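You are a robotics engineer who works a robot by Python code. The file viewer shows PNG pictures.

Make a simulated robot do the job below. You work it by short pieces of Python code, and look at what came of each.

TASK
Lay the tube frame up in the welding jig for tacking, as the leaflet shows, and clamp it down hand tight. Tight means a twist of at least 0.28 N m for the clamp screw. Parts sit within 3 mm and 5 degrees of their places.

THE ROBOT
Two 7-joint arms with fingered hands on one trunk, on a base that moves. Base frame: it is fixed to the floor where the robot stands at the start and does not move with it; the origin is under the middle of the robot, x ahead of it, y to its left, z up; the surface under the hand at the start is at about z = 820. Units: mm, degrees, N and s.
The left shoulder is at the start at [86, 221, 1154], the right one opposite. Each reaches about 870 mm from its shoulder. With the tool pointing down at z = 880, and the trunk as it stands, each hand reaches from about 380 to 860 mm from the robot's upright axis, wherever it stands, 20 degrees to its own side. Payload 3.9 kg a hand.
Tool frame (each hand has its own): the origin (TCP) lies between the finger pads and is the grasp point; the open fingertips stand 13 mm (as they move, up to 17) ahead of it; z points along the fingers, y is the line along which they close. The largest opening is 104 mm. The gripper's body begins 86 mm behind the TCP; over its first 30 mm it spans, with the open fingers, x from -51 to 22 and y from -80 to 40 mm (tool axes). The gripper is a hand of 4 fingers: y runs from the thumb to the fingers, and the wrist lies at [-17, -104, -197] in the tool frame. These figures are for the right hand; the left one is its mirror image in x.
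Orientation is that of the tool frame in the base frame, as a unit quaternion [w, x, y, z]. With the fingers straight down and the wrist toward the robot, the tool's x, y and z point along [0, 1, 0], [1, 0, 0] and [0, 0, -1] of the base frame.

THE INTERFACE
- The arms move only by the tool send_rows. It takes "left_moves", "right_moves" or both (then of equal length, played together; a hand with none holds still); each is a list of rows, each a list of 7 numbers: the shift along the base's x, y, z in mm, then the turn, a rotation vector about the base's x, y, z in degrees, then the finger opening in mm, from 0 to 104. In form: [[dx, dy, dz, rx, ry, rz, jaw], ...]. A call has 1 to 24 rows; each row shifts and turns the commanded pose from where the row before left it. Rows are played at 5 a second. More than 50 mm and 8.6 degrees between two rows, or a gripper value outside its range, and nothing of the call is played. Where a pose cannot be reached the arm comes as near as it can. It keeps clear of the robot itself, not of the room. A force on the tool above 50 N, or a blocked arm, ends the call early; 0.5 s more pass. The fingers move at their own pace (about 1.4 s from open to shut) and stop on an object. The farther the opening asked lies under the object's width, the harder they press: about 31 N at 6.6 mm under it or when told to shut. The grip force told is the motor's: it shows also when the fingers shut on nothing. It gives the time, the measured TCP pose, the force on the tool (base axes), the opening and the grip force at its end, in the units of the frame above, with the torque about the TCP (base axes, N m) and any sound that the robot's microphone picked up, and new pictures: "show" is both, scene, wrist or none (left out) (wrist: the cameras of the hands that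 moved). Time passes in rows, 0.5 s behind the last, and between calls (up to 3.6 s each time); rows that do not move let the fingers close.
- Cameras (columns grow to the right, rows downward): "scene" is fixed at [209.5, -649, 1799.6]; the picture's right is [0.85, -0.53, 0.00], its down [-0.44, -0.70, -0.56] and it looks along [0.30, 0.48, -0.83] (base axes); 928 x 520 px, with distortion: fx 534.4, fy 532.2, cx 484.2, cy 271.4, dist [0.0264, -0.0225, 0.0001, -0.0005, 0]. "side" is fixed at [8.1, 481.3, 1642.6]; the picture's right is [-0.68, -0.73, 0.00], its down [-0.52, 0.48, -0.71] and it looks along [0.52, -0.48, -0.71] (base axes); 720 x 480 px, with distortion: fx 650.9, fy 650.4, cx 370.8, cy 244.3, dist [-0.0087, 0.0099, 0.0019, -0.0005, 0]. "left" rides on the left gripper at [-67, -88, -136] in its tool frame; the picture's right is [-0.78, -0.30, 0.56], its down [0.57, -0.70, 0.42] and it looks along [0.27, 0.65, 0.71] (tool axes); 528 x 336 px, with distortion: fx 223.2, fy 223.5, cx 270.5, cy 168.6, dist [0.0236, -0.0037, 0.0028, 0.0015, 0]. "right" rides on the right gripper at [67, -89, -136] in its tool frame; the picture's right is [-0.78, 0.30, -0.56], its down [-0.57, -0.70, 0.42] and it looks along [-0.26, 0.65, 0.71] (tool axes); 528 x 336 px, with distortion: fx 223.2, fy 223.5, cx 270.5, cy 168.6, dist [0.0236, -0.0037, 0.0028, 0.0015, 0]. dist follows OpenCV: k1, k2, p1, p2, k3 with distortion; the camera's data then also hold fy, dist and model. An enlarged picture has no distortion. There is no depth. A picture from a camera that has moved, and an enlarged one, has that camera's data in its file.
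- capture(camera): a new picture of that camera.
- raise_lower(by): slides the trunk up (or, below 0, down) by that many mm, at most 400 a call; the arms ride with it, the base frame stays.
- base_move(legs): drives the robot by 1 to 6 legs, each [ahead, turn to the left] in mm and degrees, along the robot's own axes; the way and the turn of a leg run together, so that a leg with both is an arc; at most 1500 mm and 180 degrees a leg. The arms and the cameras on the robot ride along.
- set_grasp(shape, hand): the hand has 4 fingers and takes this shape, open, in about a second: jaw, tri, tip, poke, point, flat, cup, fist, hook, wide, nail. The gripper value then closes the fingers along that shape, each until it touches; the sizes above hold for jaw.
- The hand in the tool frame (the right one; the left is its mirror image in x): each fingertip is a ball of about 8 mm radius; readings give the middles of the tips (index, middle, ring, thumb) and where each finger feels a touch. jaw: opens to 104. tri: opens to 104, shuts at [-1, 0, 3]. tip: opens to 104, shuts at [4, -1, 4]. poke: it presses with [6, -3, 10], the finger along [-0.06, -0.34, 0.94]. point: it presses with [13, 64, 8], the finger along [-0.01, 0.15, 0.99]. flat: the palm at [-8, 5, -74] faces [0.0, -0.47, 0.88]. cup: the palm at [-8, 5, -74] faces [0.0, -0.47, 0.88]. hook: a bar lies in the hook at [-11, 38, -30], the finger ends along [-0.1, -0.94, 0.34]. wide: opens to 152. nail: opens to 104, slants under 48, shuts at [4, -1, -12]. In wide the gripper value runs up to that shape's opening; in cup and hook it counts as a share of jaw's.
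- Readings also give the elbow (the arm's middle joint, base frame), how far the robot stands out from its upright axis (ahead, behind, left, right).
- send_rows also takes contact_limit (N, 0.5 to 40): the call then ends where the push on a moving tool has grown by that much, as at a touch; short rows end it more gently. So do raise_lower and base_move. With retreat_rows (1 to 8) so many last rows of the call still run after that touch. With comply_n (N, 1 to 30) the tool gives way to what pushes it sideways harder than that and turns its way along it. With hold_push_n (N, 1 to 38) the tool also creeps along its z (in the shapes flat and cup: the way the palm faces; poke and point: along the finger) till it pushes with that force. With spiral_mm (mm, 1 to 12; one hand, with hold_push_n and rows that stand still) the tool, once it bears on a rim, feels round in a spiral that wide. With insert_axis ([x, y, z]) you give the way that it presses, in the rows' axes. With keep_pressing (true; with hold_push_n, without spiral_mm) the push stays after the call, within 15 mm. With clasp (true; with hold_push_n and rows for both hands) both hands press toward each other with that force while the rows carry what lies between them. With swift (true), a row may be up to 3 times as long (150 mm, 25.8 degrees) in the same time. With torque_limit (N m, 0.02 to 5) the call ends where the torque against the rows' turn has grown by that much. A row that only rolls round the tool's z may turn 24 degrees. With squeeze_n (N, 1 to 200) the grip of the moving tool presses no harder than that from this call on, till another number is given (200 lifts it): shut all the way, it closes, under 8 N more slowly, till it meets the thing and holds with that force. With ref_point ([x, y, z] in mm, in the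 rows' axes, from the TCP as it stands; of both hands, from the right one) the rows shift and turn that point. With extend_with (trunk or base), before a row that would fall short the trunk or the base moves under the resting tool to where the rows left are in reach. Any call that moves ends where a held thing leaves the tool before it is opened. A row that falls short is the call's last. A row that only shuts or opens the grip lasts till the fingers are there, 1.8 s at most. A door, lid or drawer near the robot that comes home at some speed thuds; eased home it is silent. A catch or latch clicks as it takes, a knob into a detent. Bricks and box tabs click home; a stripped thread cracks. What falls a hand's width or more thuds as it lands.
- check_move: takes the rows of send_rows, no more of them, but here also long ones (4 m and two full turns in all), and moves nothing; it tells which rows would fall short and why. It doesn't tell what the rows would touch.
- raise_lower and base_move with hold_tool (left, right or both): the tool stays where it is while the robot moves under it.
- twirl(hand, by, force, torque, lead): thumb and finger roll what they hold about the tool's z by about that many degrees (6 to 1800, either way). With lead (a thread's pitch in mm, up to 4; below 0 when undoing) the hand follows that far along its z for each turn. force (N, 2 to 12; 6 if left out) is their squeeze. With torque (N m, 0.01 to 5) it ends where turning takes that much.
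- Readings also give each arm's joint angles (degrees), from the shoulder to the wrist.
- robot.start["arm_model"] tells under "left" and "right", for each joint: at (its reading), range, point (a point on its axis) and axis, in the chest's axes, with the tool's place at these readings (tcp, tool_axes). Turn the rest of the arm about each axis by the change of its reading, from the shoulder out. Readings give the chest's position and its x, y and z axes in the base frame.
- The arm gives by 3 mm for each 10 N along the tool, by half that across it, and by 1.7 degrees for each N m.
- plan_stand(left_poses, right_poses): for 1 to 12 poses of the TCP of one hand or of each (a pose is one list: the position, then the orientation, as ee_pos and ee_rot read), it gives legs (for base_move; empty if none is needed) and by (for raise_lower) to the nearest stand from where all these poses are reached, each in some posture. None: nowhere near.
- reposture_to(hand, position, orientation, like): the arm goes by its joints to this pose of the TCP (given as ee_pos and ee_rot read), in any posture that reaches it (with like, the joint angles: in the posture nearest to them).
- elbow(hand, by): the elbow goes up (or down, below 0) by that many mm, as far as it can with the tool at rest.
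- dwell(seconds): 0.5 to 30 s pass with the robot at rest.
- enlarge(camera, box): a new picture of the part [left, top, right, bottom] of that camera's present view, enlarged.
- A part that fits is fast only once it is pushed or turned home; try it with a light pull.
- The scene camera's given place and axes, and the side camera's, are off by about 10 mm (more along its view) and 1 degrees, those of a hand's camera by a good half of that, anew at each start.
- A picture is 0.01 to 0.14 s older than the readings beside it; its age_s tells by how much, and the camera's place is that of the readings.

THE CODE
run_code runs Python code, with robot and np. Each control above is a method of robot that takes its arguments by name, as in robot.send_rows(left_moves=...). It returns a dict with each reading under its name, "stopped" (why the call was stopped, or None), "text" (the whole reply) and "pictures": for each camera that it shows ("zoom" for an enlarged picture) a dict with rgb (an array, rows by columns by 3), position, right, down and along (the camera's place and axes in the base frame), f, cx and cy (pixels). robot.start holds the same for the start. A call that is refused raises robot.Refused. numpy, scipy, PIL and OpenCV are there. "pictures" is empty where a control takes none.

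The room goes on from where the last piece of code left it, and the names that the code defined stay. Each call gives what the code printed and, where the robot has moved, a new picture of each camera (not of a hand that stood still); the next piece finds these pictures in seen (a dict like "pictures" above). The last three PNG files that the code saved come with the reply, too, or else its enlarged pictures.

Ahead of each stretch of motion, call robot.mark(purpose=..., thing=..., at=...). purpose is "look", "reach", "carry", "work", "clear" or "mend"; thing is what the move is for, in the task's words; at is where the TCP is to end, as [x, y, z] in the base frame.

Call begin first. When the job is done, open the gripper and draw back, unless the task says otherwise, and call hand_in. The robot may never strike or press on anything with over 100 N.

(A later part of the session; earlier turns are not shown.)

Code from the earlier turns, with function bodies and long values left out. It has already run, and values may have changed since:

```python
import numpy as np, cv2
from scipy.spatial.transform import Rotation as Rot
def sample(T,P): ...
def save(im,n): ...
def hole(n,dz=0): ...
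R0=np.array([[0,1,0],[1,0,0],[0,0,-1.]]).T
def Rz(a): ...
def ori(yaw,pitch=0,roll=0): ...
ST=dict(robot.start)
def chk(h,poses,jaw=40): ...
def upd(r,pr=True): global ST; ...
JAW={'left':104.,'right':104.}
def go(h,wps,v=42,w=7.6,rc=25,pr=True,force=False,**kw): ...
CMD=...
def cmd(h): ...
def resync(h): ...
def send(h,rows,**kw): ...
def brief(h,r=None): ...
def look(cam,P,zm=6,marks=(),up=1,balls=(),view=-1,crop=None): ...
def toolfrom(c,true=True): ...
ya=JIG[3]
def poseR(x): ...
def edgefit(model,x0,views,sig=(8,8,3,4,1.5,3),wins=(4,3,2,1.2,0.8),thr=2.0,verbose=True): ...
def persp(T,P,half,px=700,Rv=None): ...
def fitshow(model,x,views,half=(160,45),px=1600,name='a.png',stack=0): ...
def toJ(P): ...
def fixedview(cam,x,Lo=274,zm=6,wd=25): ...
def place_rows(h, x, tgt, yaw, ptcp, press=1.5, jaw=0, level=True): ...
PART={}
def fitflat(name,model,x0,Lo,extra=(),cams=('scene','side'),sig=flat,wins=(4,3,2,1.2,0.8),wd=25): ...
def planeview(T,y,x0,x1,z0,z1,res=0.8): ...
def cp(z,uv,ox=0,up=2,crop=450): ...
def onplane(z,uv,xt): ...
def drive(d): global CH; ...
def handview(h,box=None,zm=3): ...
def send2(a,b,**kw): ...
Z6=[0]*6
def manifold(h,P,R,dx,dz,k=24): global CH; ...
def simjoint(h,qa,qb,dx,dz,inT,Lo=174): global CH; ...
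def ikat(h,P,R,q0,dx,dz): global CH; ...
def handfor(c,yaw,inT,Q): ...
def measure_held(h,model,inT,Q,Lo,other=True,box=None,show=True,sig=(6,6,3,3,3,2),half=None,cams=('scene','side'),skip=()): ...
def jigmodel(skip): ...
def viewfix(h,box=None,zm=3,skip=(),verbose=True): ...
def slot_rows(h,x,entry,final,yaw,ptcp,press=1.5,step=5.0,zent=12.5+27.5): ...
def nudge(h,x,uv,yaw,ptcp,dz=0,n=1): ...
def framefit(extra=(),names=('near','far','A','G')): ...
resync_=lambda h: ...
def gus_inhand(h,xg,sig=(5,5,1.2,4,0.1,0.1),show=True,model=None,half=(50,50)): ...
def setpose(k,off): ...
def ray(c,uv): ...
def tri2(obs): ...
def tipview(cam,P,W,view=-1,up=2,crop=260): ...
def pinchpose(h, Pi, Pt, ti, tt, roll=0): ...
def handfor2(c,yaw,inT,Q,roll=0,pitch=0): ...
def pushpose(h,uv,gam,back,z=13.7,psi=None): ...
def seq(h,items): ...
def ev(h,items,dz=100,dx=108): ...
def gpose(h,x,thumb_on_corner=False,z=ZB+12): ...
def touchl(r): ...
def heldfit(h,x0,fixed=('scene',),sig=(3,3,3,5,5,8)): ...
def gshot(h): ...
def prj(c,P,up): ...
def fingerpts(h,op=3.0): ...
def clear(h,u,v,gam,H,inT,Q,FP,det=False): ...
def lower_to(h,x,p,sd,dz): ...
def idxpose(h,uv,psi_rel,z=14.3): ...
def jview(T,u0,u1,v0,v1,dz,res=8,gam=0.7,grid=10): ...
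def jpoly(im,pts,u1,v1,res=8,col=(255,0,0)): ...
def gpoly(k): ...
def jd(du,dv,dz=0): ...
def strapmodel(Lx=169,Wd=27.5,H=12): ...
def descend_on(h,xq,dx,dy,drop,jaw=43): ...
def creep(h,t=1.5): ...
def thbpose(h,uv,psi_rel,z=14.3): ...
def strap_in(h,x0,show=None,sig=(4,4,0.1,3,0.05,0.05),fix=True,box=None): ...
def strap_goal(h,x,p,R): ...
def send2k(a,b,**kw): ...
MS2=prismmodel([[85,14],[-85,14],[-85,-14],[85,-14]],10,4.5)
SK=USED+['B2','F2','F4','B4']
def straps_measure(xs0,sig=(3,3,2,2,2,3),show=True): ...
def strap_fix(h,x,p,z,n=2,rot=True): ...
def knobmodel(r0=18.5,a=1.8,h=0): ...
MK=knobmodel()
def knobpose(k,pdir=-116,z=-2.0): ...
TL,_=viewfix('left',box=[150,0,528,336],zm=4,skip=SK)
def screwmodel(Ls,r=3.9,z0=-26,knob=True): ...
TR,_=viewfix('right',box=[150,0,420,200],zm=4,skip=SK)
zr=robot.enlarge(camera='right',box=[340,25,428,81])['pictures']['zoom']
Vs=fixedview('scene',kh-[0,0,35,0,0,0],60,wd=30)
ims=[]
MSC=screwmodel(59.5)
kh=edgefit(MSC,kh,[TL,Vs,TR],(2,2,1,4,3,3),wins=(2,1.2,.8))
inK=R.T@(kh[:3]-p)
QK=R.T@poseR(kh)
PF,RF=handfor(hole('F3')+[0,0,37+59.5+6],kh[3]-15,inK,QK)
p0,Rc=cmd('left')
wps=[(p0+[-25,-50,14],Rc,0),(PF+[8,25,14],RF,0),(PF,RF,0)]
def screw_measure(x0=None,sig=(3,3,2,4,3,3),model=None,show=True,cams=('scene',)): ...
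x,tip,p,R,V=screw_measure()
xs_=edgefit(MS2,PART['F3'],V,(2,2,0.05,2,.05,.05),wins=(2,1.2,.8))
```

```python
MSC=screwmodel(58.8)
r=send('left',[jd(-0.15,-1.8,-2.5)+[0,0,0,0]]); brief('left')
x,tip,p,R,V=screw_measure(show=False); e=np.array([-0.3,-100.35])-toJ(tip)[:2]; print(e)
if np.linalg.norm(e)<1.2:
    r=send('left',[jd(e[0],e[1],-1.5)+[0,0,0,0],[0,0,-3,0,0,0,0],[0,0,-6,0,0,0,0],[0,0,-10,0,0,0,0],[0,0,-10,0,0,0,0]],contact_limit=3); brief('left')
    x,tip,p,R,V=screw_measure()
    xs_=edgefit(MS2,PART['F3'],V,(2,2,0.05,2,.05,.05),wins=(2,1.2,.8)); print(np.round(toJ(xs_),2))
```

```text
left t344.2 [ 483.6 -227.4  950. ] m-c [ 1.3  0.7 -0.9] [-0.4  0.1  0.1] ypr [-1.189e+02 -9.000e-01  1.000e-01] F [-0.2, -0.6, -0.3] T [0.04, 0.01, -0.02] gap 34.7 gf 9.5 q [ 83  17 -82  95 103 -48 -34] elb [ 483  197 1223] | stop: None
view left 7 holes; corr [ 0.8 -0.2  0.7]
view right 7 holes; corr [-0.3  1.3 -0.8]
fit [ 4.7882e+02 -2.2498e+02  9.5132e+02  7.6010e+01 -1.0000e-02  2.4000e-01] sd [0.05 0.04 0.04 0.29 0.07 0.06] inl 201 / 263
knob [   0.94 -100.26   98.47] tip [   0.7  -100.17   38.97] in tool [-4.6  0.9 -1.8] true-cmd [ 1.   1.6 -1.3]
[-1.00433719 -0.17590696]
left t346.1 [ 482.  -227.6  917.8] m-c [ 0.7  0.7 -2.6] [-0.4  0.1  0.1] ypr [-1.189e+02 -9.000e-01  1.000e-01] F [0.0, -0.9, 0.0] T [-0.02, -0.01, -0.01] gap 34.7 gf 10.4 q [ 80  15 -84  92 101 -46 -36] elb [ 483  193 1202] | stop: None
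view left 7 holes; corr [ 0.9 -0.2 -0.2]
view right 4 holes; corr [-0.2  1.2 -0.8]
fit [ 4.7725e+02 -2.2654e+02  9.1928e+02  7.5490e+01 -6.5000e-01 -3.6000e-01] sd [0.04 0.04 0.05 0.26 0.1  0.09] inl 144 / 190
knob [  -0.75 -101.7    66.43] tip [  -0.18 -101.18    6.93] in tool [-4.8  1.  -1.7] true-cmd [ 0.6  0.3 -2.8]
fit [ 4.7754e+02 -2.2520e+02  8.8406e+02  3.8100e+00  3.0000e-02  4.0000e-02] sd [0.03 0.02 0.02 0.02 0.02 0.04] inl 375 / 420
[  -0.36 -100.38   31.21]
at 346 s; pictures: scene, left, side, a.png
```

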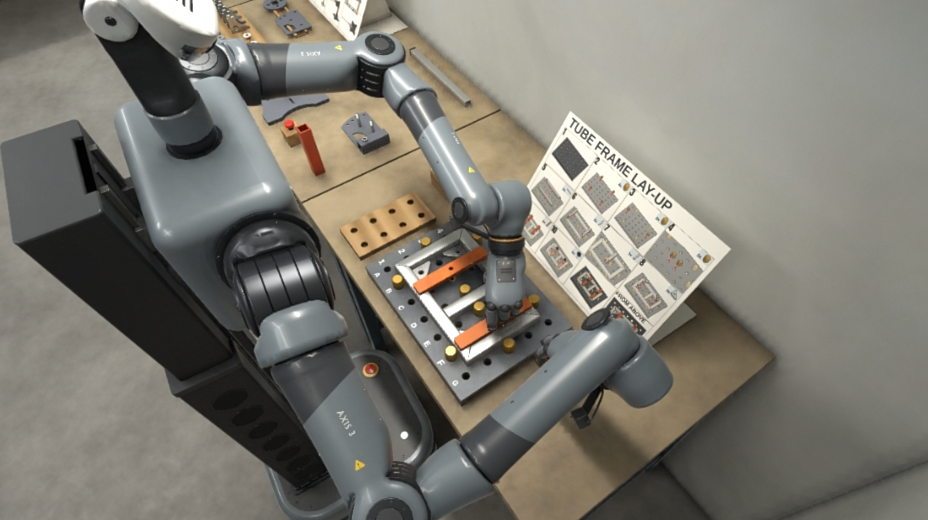

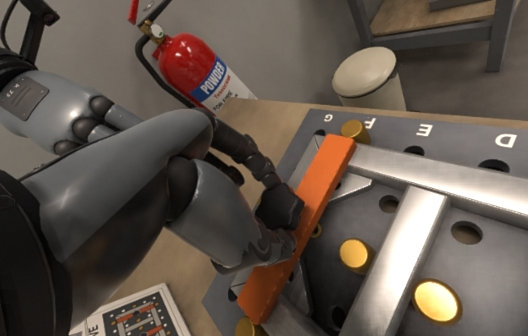

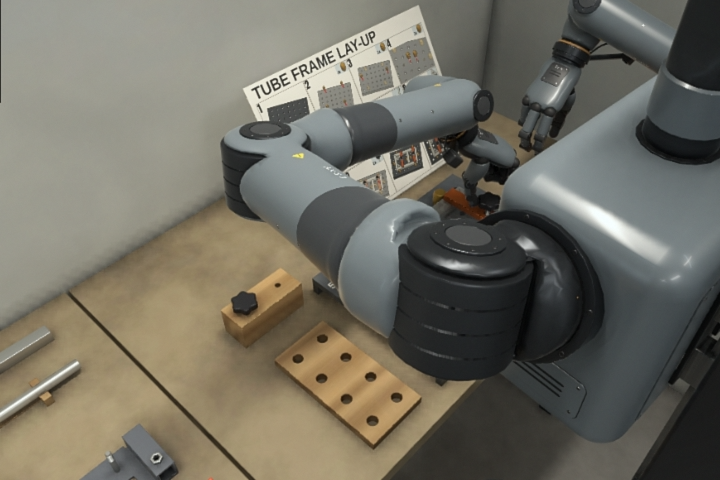

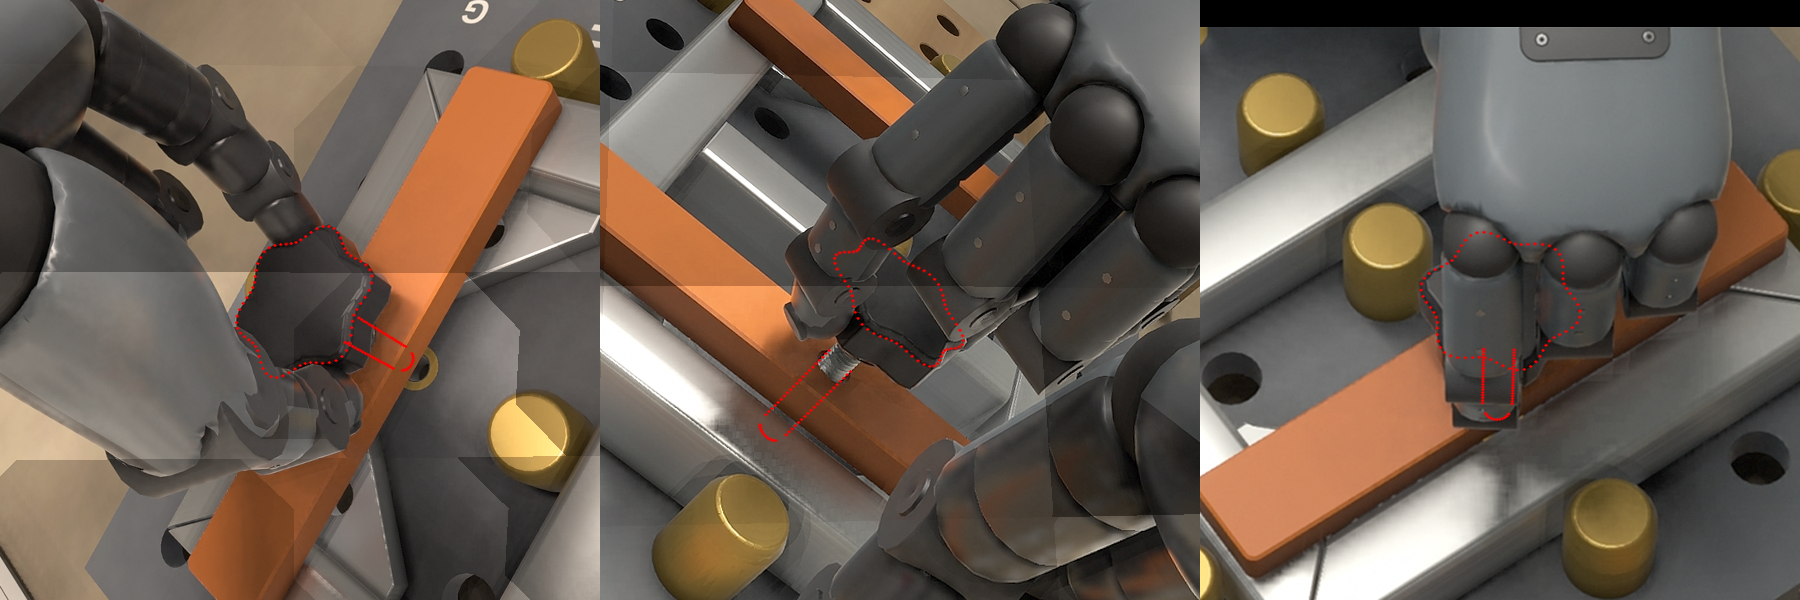

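```python
r=send('left',[jd(0.5,1.3,-2)+[0,0,0,0],[0,0,-3,0,0,0,0],[0,0,-2,0,0,0,0],[0,0,-2,0,0,0,0],[0,0,-2,0,0,0,0]],contact_limit=3); brief('left'); print(r['text'][-400:])
MK2=screwmodel(28,z0=-20)
x,tip,p,R,V=screw_measure(model=MK,show=False)
im,z=look('left',hole('F3'),6,up=2,view=V[0][0]['view'],crop=250); im2,z2=look('right',hole('F3')+[0,0,45],6,up=2,view=V[1][0]['view'],crop=250)
save(np.hstack([im,im2]),'a.png')
```

```text
left t347.7 [ 482.1 -226.5  909.2] m-c [0. 0. 0.] [0. 0. 0.] ypr [-1.189e+02 -9.000e-01  1.000e-01] F [1.0, -1.4, -1.2] T [-0.02, 0.03, 0.05] gap 34.7 gf 10.1 q [ 79  15 -85  92 100 -46 -37] elb [ 479  193 1201] | stop: stopped in row 5 (left hand): the force on the tool changed by as much as was asked; the commanded pose now lies on the row's line, as far along as the tool got
l left (down, up): [-700.0, 240.0]
robot x, y, heading: [108.4, -0.1, -0.1]
stands out: [491.0, 235.0, 287.0, 558.0]
chest position: [107.7, -0.3, 1245.9]
chest axes: [[1.0, -0.0006, -0.0004], [0.0006, 1.0, 0.0004], [0.0004, -0.0004, 1.0]]
stopped in row 5 (left hand): the force on the tool changed by as much as was asked; the commanded pose now lies on the row's line, as far along as the tool got
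view left 7 holes; corr [0.4 0.4 0.2]
view right 6 holes; corr [ 0.5  1.1 -0.1]
fit [ 4.7759e+02 -2.2471e+02  9.1174e+02  7.5540e+01 -5.4000e-01  5.1000e-01] sd [0.04 0.04 0.04 0.26 0.18 0.26] inl 110 / 142
knob [ -0.27 -99.9   58.89] tip [ -0.59 -99.19  -0.61] in tool [-4.7  0.8 -2.3] true-cmd [-0.   0.2  0.3]
at 348 s; pictures: scene, left, side, a.png
```

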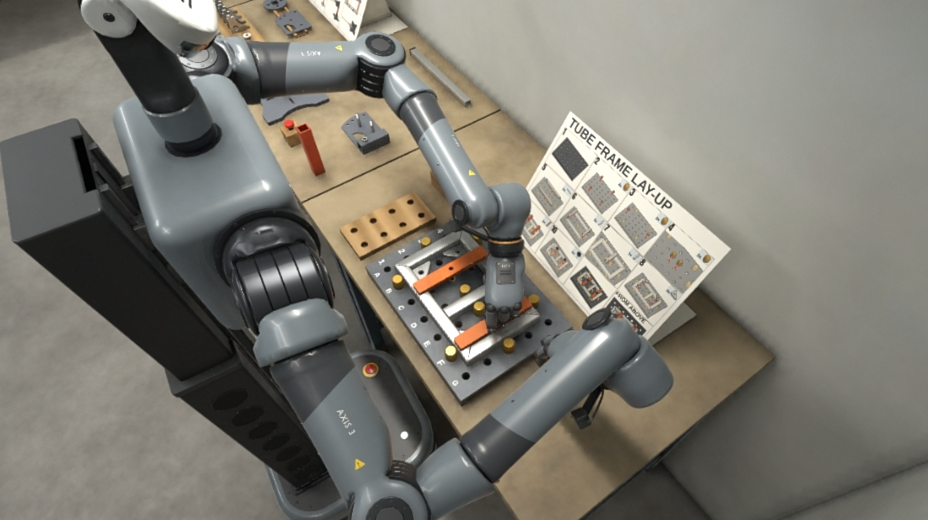

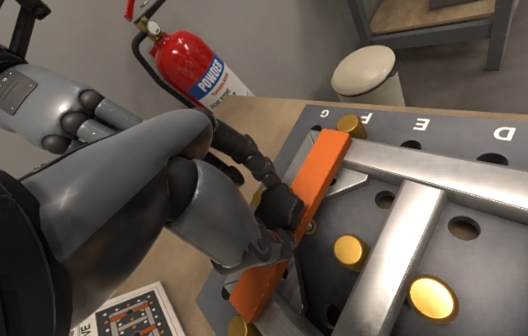

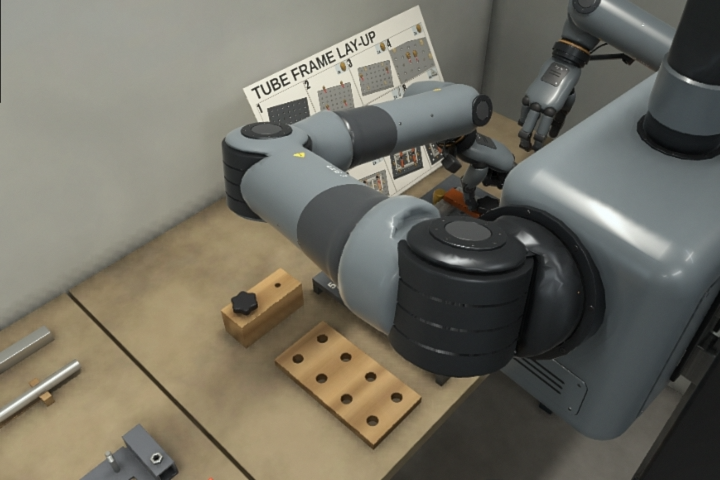

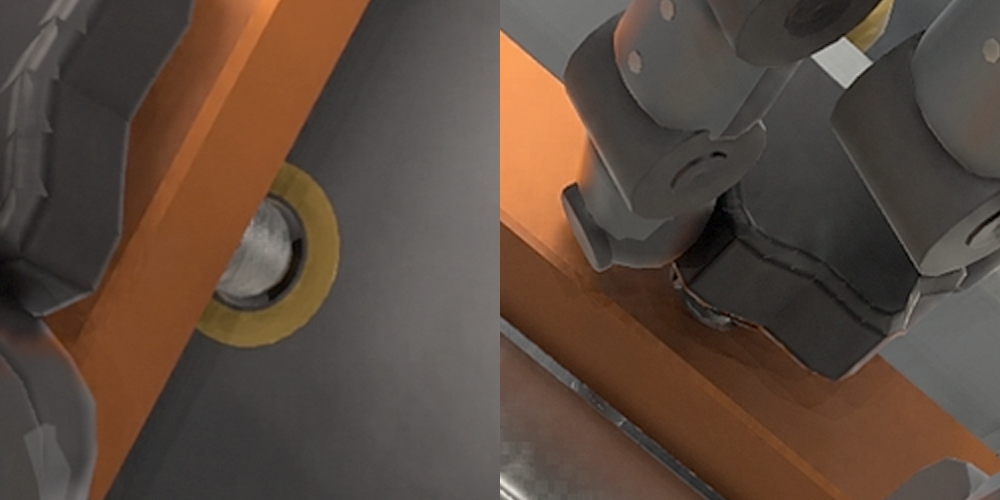

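```python
robot.mark(purpose='work',thing='clamp screw at F3: screw it in',at=[float(v) for v in CMD['left'][0]-[0,0,3.5]])
r=send('left',[Z6+[0]],hold_push_n=2); brief('left')
kz=[toJ(x)[2]]
def knob_now(x0,show=True):
    TL,_=viewfix('left',box=[170,60,528,336],zm=4,skip=SK+['C3','F3'],verbose=False); p,R=toolfrom(TL[0])
    TR,_=viewfix('right',box=[150,0,420,200],zm=5,skip=SK+['C3','F3'],verbose=False)
    V=[TL,TR,fixedview('scene',x0,60,wd=30)]
    # find the lobes' phase first
    best=None
    th=np.radians(np.arange(0,360,3))
    for dz in np.arange(-6,1.1,0.5):
        for ph in range(0,60,3):
            rr=18.5+1.8*np.cos(6*(th-np.radians(ph))); e=np.c_[np.cos(th),np.sin(th),0*th]; c=x0[:3]+[0,0,dz]
            a=sample(TL,(c+e*(rr-0.9)[:,None])[None])[0].astype(float); b=sample(TL,(c+e*(rr+0.9)[:,None])[None])[0].astype(float)
            s=np.minimum(np.abs(a-b).sum(1),60).mean()
            if best is None or s>best[0]: best=(s,dz,ph)
    x=edgefit(MK,np.r_[x0[:2],x0[2]+best[1],best[2],0,0],V,(1,1,2,4,1,1),wins=(1.5,1,.8))
    print('knob',np.round(toJ(x),2),'phase',round(x[3]%60,1),'in tool',np.round(R.T@(x[:3]-p),1))
    if show:
        fitshow(MK,x,V[:2],(45,45),600,stack=1)
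    return x,p,R,V
r=upd(robot.twirl(hand='left',by=360,force=6,torque=0.12,lead=1.25)); resync('left'); print(r['text'][:200]); print([l for l in r['text'].split('\n') if 'roll' in l or 'sound' in l or 'twirl' in l or 'stop' in l]); brief('left'); print(ST['left_fingertips'])
JAW['left']=ST['left_finger_gap']
xk,p,R,V=knob_now(np.r_[hole('F3')+[0,0,58.9],0,0,0])
```

```text
left t348.1 [ 482.4 -226.8  909. ] m-c [0. 0. 0.] [0. 0. 0.] ypr [-1.189e+02 -9.000e-01  1.000e-01] F [-0.2, 0.3, 0.3] T [-0.01, 0.01, -0.01] gap 34.7 gf 10.0 q [ 79  14 -85  91 100 -46 -37] elb [ 482  192 1201] | stop: None
time_s: 390.9
left_ee_pos: [478.0, -223.0, 910.4]
left_ee_rot: [0.01, 0.969, -0.249, -0.006]
left_ft_force: [0.0, 0.2, 0.1]
left_mean force: [0.0, 0.14, -0.22]
left_wrist_torque: [0.0, 0.02, 0.02]
lef
['fingers rolled: 360.0']
left t390.9 [ 478.  -223.   910.4] m-c [0. 0. 0.] [0. 0. 0.] ypr [-118.8   -1.3   -0.4] F [0.0, 0.2, 0.1] T [0.0, 0.02, 0.02] gap 44.6 gf 0.1 q [ 68  14 -76  93  89 -55 -35] elb [ 466  207 1150] | stop: None
[[-8.6, 29.8, 4.0], [11.1, -4.2, -45.6], [29.6, -7.4, -54.1], [-0.2, -31.1, 3.2]]
fit [ 4.7773e+02 -2.2473e+02  9.1052e+02  2.7080e+01  3.3000e-01  6.9000e-01] sd [0.04 0.04 0.04 0.25 0.19 0.18] inl 118 / 141
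knob [ -0.13 -99.93  57.67] phase 27.1 in tool [ 0.8  1.1 -0.8]
at 391 s; pictures: scene, left, side, a.png
```

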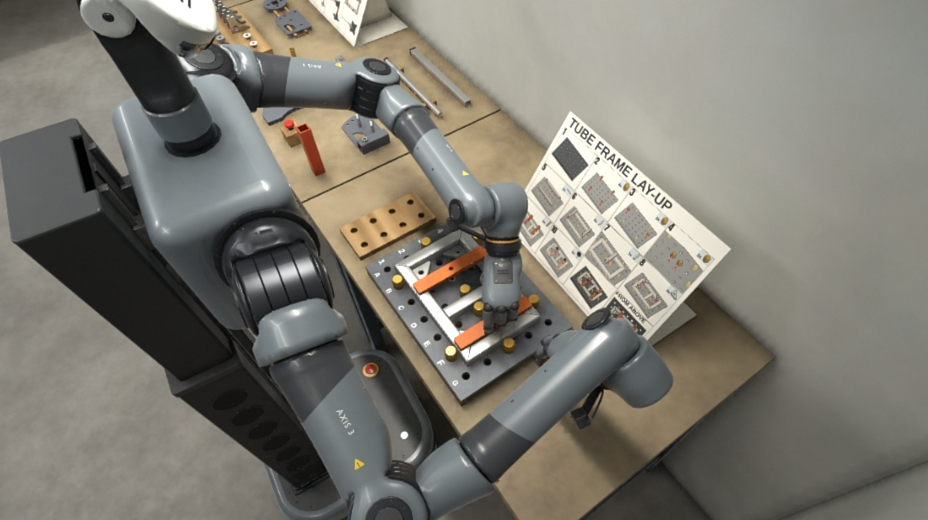

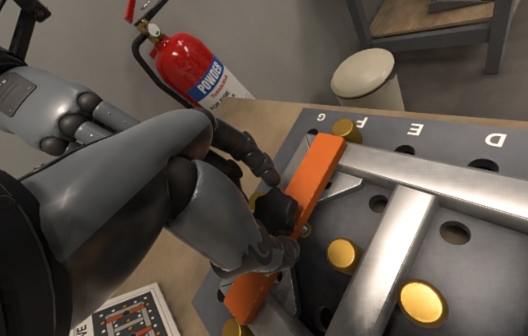

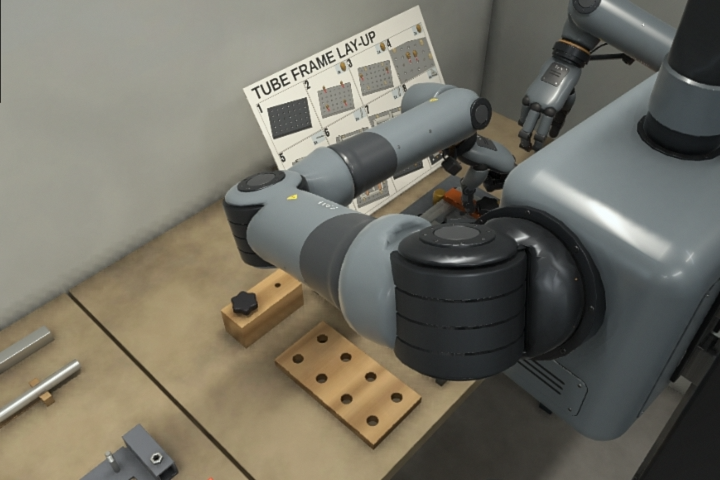

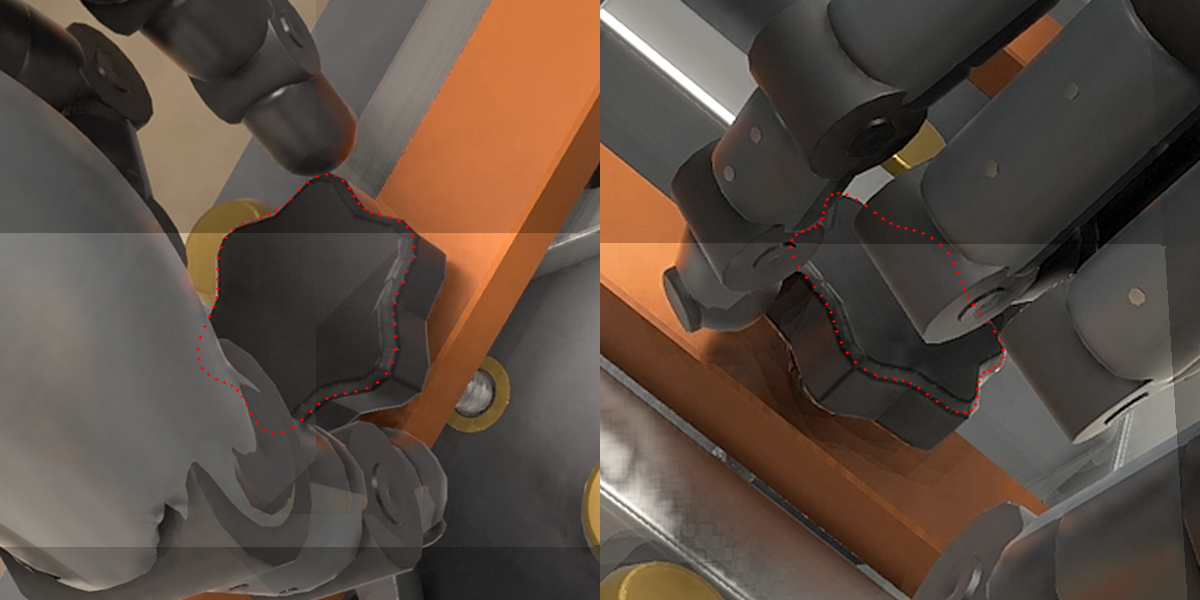

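```python
r=upd(robot.twirl(hand='left',by=1260,force=8,torque=0.38,lead=1.25)); resync('left'); print(r['stopped']); print([l for l in r['text'].split('\n') if not l.startswith(('left','right','chest'))]); brief('left'); print(ST['left_fingertips'])
JAW['left']=ST['left_finger_gap']
xk,p,R,V=knob_now(np.r_[hole('F3')+[0,0,57.5],0,0,0])
xs_=edgefit(MS2,PART['F3'],V[:2]+[fixedview('scene',PART['F3'],175)],(2,2,1,3,.3,.3),wins=(2,1.2,.8)); print(np.round(toJ(xs_),2),xs_[3]-ya)
```

```text
None
['time_s: 460.2', 'trunk travel left (down, up): [-699.0, 241.0]', 'robot x, y, heading: [108.4, -0.1, -0.1]', 'stands out: [536.0, 235.0, 298.0, 558.0]', 'fingers rolled: 700.0', 'strokes: 8']
left t460.2 [ 478.5 -223.   909.3] m-c [0. 0. 0.] [0. 0. 0.] ypr [-159.4   -2.4    1.1] F [-0.5, 0.3, 0.3] T [-0.01, 0.02, 0.03] gap 43.3 gf 0.0 q [ 67  -4 -64  67  98 -87 -82] elb [ 440  124 1136] | stop: None
[[-9.7, 29.4, 5.2], [10.5, -3.4, -45.0], [29.6, -7.4, -54.1], [-0.2, -31.1, 3.2]]
fit [ 4.7792e+02 -2.2475e+02  9.0808e+02  4.5460e+01 -2.4000e-01  2.0000e-01] sd [0.04 0.04 0.04 0.24 0.15 0.19] inl 128 / 147
knob [ 6.000e-02 -9.997e+01  5.523e+01] phase 45.5 in tool [0.8 0.8 1. ]
fit [ 4.7753e+02 -2.2525e+02  8.8416e+02  3.8200e+00  2.0000e-02  2.9000e-01] sd [0.04 0.02 0.02 0.02 0.03 0.09] inl 342 / 386
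[  -0.37 -100.44   31.31] -0.5579774400231892
at 460 s; pictures: scene, left, side, a.png
```

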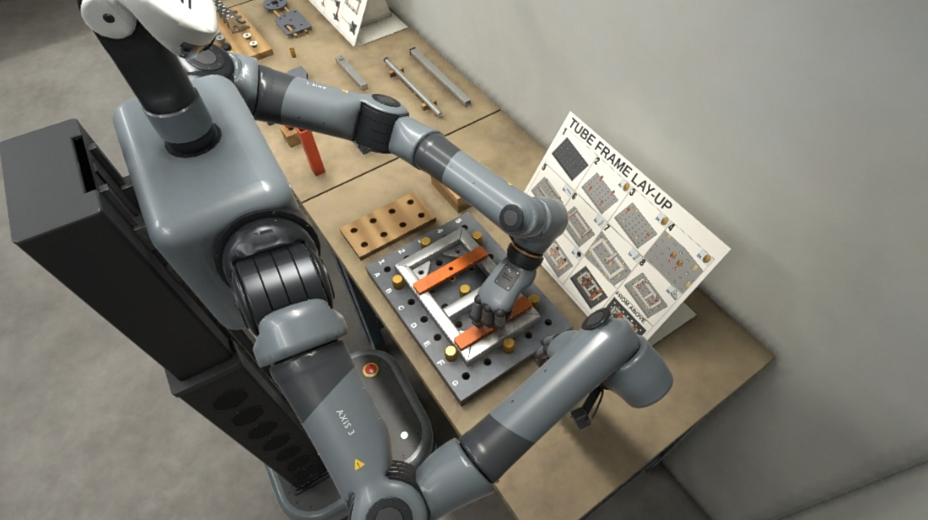

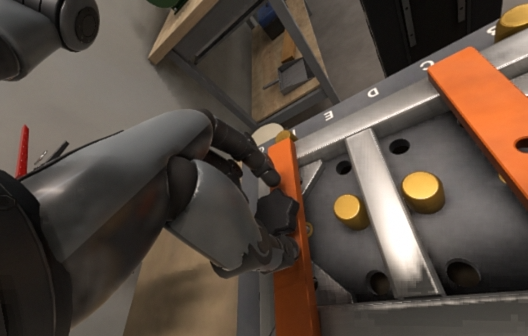

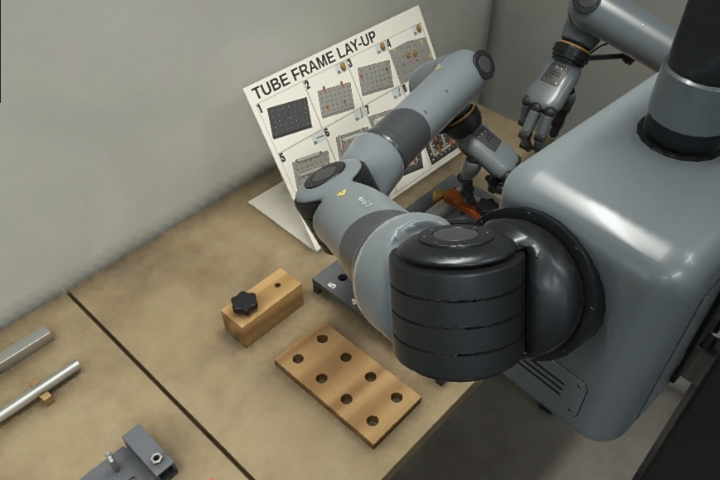

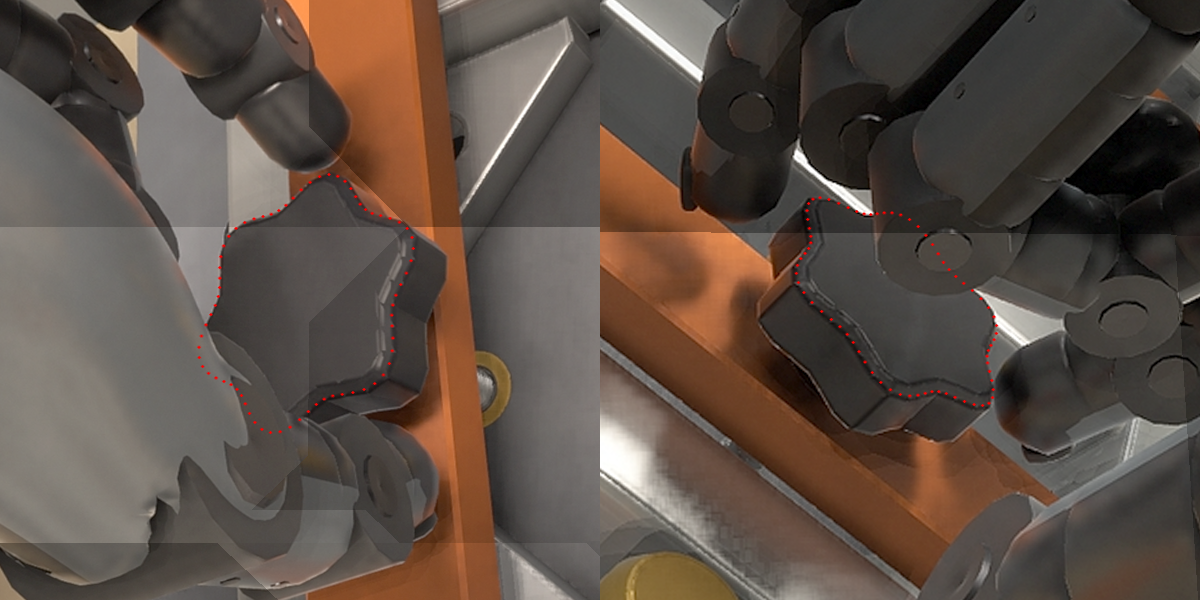

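```python
print(r['text']); print([k for k in r.keys()])
im2,z2=look('right',hole('F3')+[0,0,42],6,up=2,view=V[1][0]['view'],crop=300); im3,z3=look('side',hole('F3')+[0,0,42],6,up=2,crop=300); save(np.hstack([im2,im3]),'a.png')
```

```text
time_s: 460.2
left_ee_pos: [478.5, -223.0, 909.3]
left_ee_rot: [0.023, 0.822, -0.569, -0.004]
left_ft_force: [-0.5, 0.3, 0.3]
left_mean force: [0.12, 0.42, -0.26]
left_wrist_torque: [-0.01, 0.02, 0.03]
left_finger_gap: 43.3
left_grasp_force: 0.0
left_shape: tip
left_fingertips: [[-9.7, 29.4, 5.2], [10.5, -3.4, -45.0], [29.6, -7.4, -54.1], [-0.2, -31.1, 3.2]]
left_joint angles: [67.2, -3.6, -64.1, 67.2, 97.8, -86.8, -82.3]
left_elbow: [439.7, 123.5, 1136.5]
right_ee_pos: [501.2, -401.8, 942.7]
right_ee_rot: [0.002, -0.034, 0.999, -0.001]
right_ft_force: [0.5, 0.3, -0.6]
right_mean force: [0.11, 0.09, 0.11]
right_wrist_torque: [-0.02, 0.0, 0.0]
right_finger_gap: 48.7
right_grasp_force: 0.1
right_shape: tri
right_fingertips: [[10.5, 32.5, 5.3], [-11.4, 31.9, 4.4], [-30.2, -6.9, -53.5], [0.1, -32.8, 2.2]]
right_joint angles: [-7.8, 60.2, 14.0, 109.6, 100.6, -98.4, -78.4]
right_elbow: [177.0, -476.3, 1106.5]
trunk travel left (down, up): [-699.0, 241.0]
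robot x, y, heading: [108.4, -0.1, -0.1]
stands out: [536.0, 235.0, 298.0, 558.0]
chest position: [107.0, 0.2, 1245.6]
chest axes: [[1.0, -0.0006, -0.0001], [0.0006, 1.0, 0.0002], [0.0001, -0.0002, 1.0]]
fingers rolled: 700.0
strokes: 8
['stopped', 'text', 'time_s', 'left_ee_pos', 'left_ee_rot', 'left_ft_force', 'left_mean force', 'left_wrist_torque', 'left_finger_gap', 'left_grasp_force', 'left_shape', 'left_fingertips', 'left_joint angles', 'left_elbow', 'right_ee_pos', 'right_ee_rot', 'right_ft_force', 'right_mean force', 'right_wrist_torque', 'right_finger_gap', 'right_grasp_force', 'right_shape', 'right_fingertips', 'right_joint angles', 'right_elbow', 'trunk travel left (down, up)', 'robot x, y, heading', 'stands out', 'chest position', 'chest axes', 'fingers rolled', 'strokes', 'pictures']
at 460 s; pictures: a.png
```

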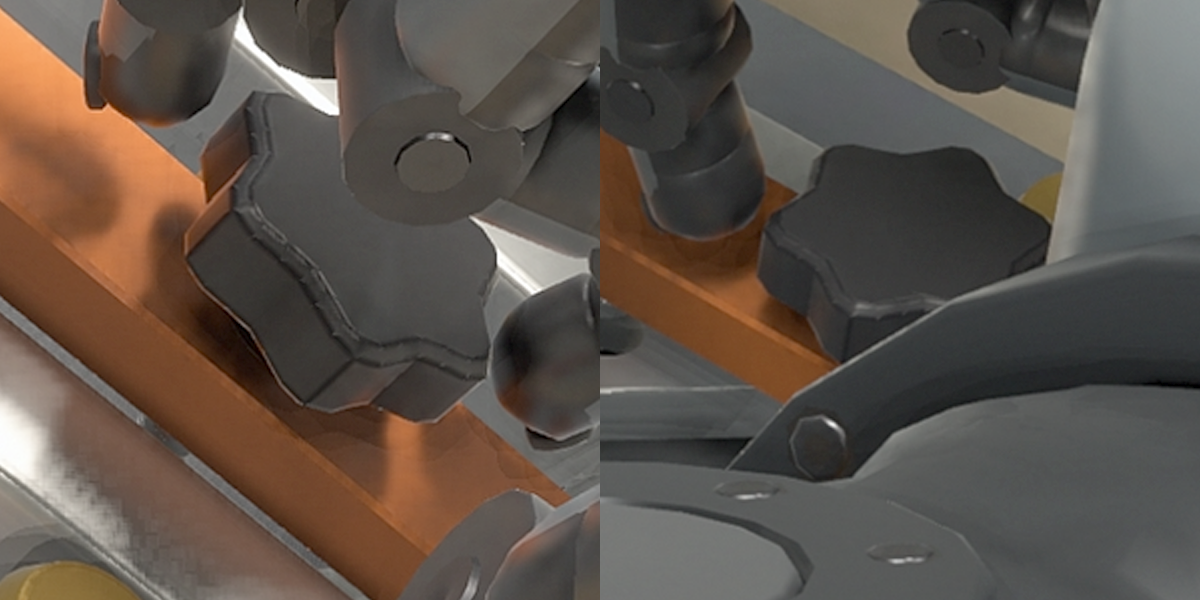

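```python
def recentre(xk,p,R,psi=None,zt=-1.5,inx=(0.3,0.0)):
    psi=Rot.from_matrix(R@R0.T).as_euler('ZYX',degrees=True)[0] if psi is None else psi
    Rn=ori(psi); P=xk[:3]-Rn@[inx[0],inx[1],zt]; pc,Rc=cmd('left')
    return pc+(P-p),Rn@R.T@Rc
P_,R_=recentre(xk,p,R); r=go('left',[(P_,R_,45)])
r=upd(robot.twirl(hand='left',by=720,force=8,torque=0.38,lead=1.25)); resync('left'); print(r['stopped']); print([l for l in r['text'].split('\n') if not l.startswith(('left_','right_','chest'))]); brief('left'); print(ST['left_fingertips'])
JAW['left']=ST['left_finger_gap']
xk,p,R,V=knob_now(np.r_[hole('F3')+[0,0,55.5],0,0,0])
xs_=edgefit(MS2,PART['F3'],V[:2]+[fixedview('scene',PART['F3'],175)],(2,2,1,3,.3,.3),wins=(2,1.2,.8)); print(np.round(toJ(xs_),2),xs_[3]-ya)
```

```text
left t460.9 [ 475.6 -226.2  906.6] m-c [-2.3 -2.4 -0.3] [-0.  -0.4  0. ] ypr [-159.4    0.3    0.2] F [-0.4, 0.7, -0.1] T [0.01, 0.0, -0.01] gap 43.3 gf 0.0 q [ 69  -4 -67  68  98 -85 -81] elb [ 442  122 1144] | stop: None
None
['time_s: 531.9', 'trunk travel left (down, up): [-700.0, 240.0]', 'robot x, y, heading: [108.4, -0.1, -0.1]', 'stands out: [536.0, 235.0, 297.0, 558.0]', 'fingers rolled: 540.0', 'strokes: 8']
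left t531.9 [ 482.5 -214.1  904.5] m-c [0. 0. 0.] [0. 0. 0.] ypr [-159.8   -0.7    0.4] F [0.3, -0.8, 0.4] T [0.0, -0.01, 0.02] gap 62.4 gf 0.1 q [ 64  -4 -62  68  93 -89 -82] elb [ 437  129 1122] | stop: None
[[-10.5, 38.7, 3.8], [10.5, -3.4, -45.0], [29.6, -7.4, -54.1], [-0.5, -40.5, 3.1]]
fit [ 4.7794e+02 -2.2476e+02  9.0664e+02  7.7200e+00  0.0000e+00  4.0000e-01] sd [0.04 0.05 0.04 0.24 0.17 0.19] inl 125 / 147
knob [ 7.000e-02 -9.998e+01  5.380e+01] phase 7.7 in tool [ 8.6  9.1 -2.4]
fit [ 4.7746e+02 -2.2521e+02  8.8406e+02  3.8000e+00 -2.0000e-02  3.0000e-01] sd [0.03 0.02 0.02 0.02 0.03 0.09] inl 334 / 399
[  -0.44 -100.39   31.21] -0.5768183572437566
at 532 s; pictures: scene, left, side, a.png
```

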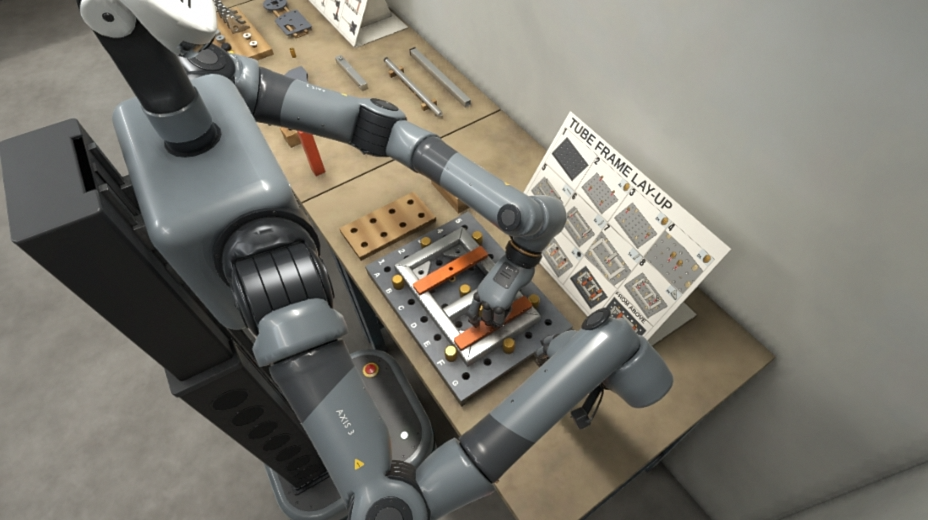

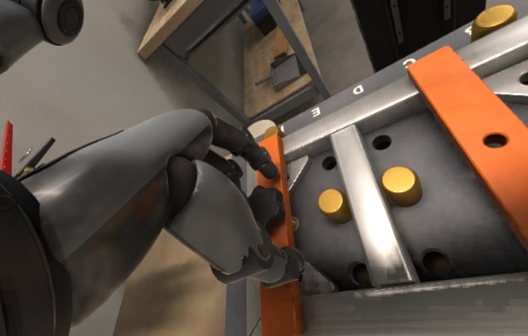

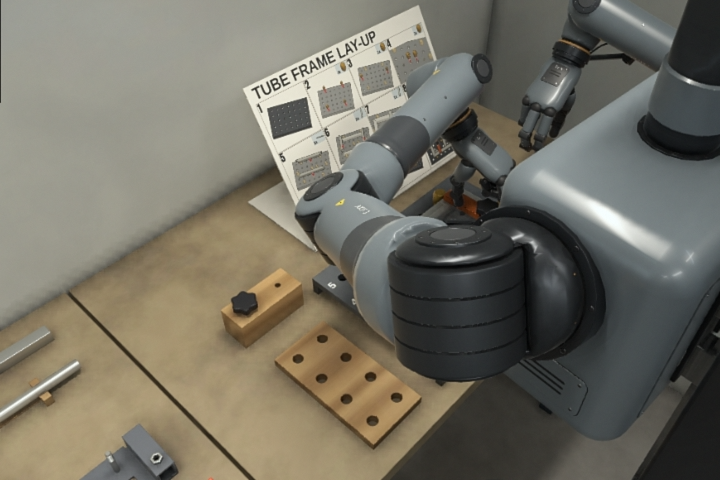

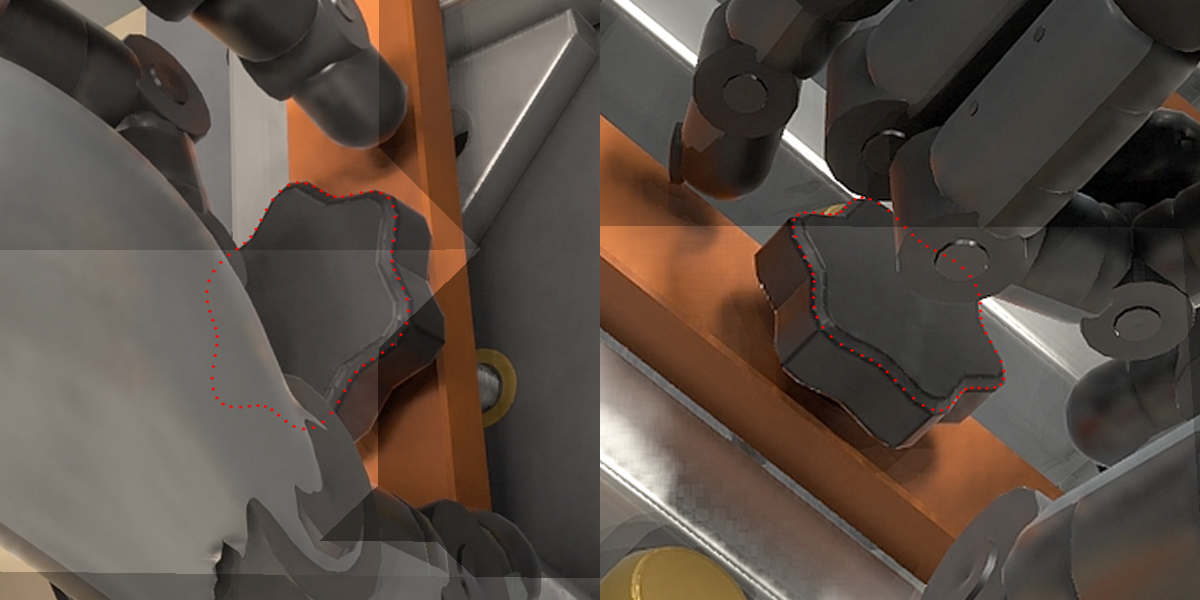

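```python
P_,R_=recentre(xk,p,R,psi=-125,zt=-1.2,inx=(-4.4,-0.3)); JAW['left']=62.
r=go('left',[(P_,R_,52)])
xk,p,R,V=knob_now(xk,show=False)
d=xk[:3]-R@[-4.4,-0.3,-1.2]-p; print(d)
r=send('left',[[*d,0,0,0,46],Z6+[0],Z6+[0]],squeeze_n=24); brief('left'); print(ST['left_fingertips'],touchl(r),ST.get('left_mean force'))
xk,p,R,V=knob_now(xk,show=True)
```

```text
left t533.6 [ 480.9 -226.9  906.8] m-c [0.5 1.2 0.9] [0.1 0.4 0.1] ypr [-1.249e+02 -1.000e-01 -4.000e-01] F [-0.1, -0.4, 0.0] T [-0.03, 0.0, 0.0] gap 51.9 gf 0.0 q [ 57   5 -65  87  80 -71 -44] elb [ 433  179 1099] | stop: None
fit [ 4.7778e+02 -2.2464e+02  9.0652e+02  7.0400e+00  3.6000e-01  2.8000e-01] sd [0.04 0.04 0.04 0.26 0.23 0.16] inl 112 / 145
knob [-8.000e-02 -9.985e+01  5.367e+01] phase 7.0 in tool [-3.3 -0.2 -0.2]
[ 0.88450478 -0.72501632 -0.96419736]
left t535.3 [ 481.5 -227.   905.6] m-c [0.2 1.8 0.7] [0.1 0.3 0.1] ypr [-1.249e+02 -1.000e-01 -3.000e-01] F [-1.3, 1.4, 0.0] T [0.0, 0.05, 0.15] gap 30.6 gf 24.0 q [ 57   5 -65  86  80 -71 -45] elb [ 434  182 1095] | stop: None
[[-9.2, 22.6, 4.3], [11.4, -3.0, -53.3], [30.0, -7.2, -61.3], [0.7, -25.7, 3.1]] ['left_touch: [[-9.0, 18.1, 4.0], -, -, [0.9, -19.4, 2.9]]'] [-0.89, 0.47, 0.15]
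fit [ 4.7756e+02 -2.2482e+02  9.0625e+02  6.8600e+00 -6.0000e-01  1.8000e-01] sd [0.05 0.04 0.05 0.28 0.27 0.18] inl 99 / 141
knob [  -0.31 -100.01   53.4 ] phase 6.9 in tool [-4.5  0.2 -1.2]
at 535 s; pictures: scene, left, side, a.png
```

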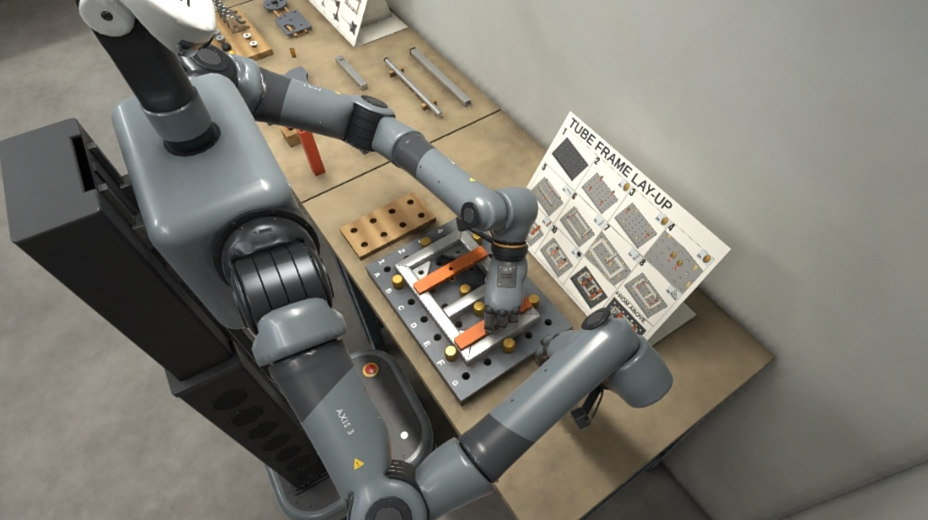

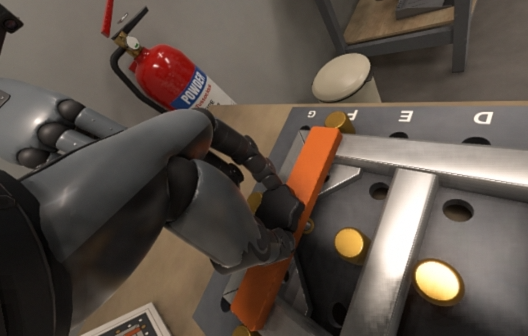

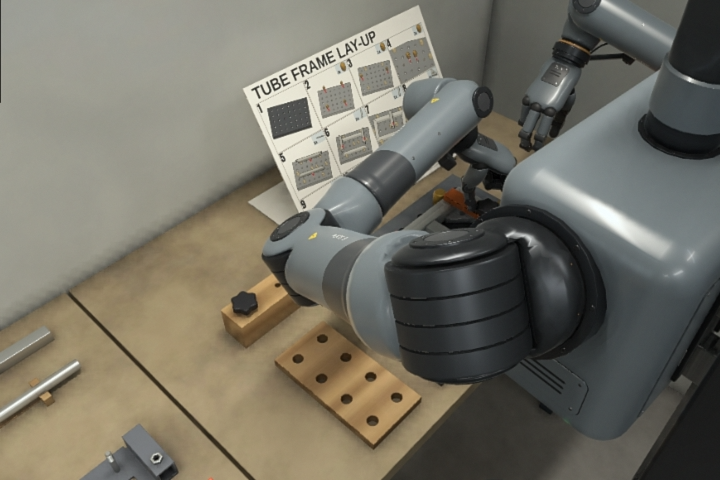

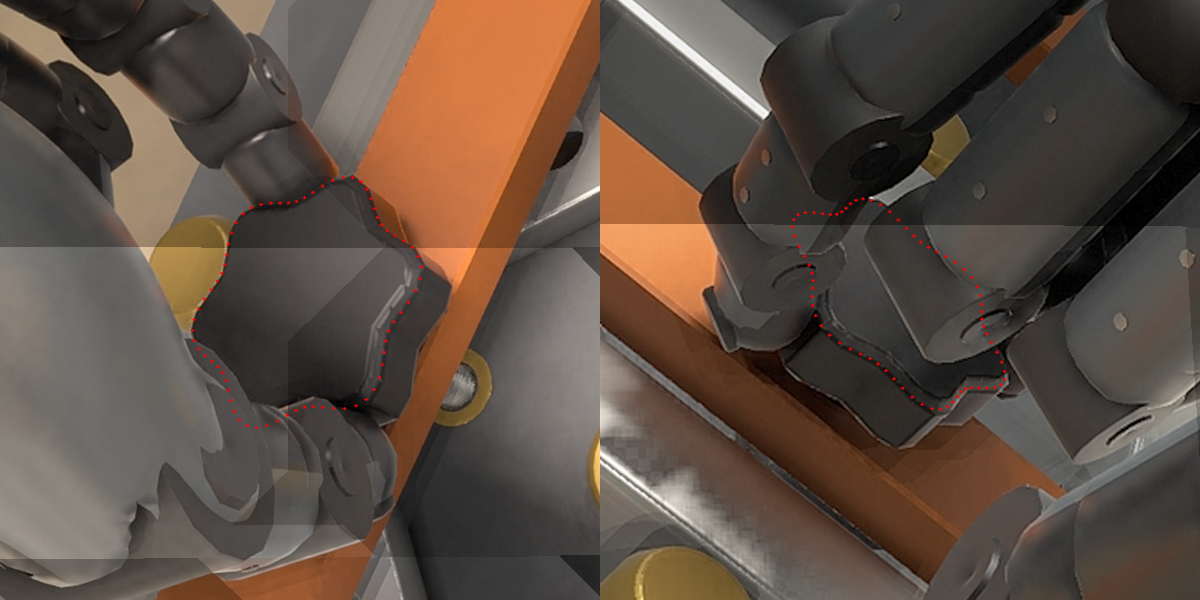

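```python
def turn(deg,n,lim,xk,p,**kw):
    ref=xk[:3]-p; ref[2]=0
    pc,Rc=cmd('left'); c=pc+ref; rows=[]
    for i in range(n):
        a=Rz(-deg*(i+1)/n)@(-ref)-Rz(-deg*i/n)@(-ref); rows.append([a[0],a[1],-1.25*deg/360/n,0,0,-deg/n,0])
    r=send('left',rows,torque_limit=lim,**kw); brief('left'); print([l for l in r['text'].split('\n') if 'sound' in l or 'heard' in l]); return r
def tq(n=1):
    out=[]
    for i in range(n):
        r=upd(robot.dwell(seconds=0.5)); out.append(ST['left_wrist_torque'][2])
    print('Tz',out,'F',ST['left_mean force'],ST['left_fingertips'][0],ST['left_fingertips'][3])
r=turn(36,24,0.2,xk,p)
xk,p,R,V=knob_now(xk,show=True)
```

```text
left t540.8 [ 480.5 -229.4  904.1] m-c [0. 0. 0.] [0. 0. 0.] ypr [-1.487e+02 -1.000e-01 -1.000e-01] F [-0.1, 1.3, 0.9] T [0.01, 0.04, 0.27] gap 30.2 gf 23.6 q [ 67  -1 -67  72  96 -80 -71] elb [ 445  135 1139] | stop: stopped in row 17 (left hand): the torque grew by the amount asked; the commanded pose is now the measured one
[]
fit [ 4.7802e+02 -2.2474e+02  9.0639e+02  4.8350e+01 -4.5000e-01 -3.0000e-01] sd [0.05 0.04 0.05 0.27 0.21 0.23] inl 93 / 139
knob [  0.16 -99.97  53.55] phase 48.3 in tool [-5.2 -0.1 -1.4]
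at 541 s; pictures: scene, left, side, a.png
```

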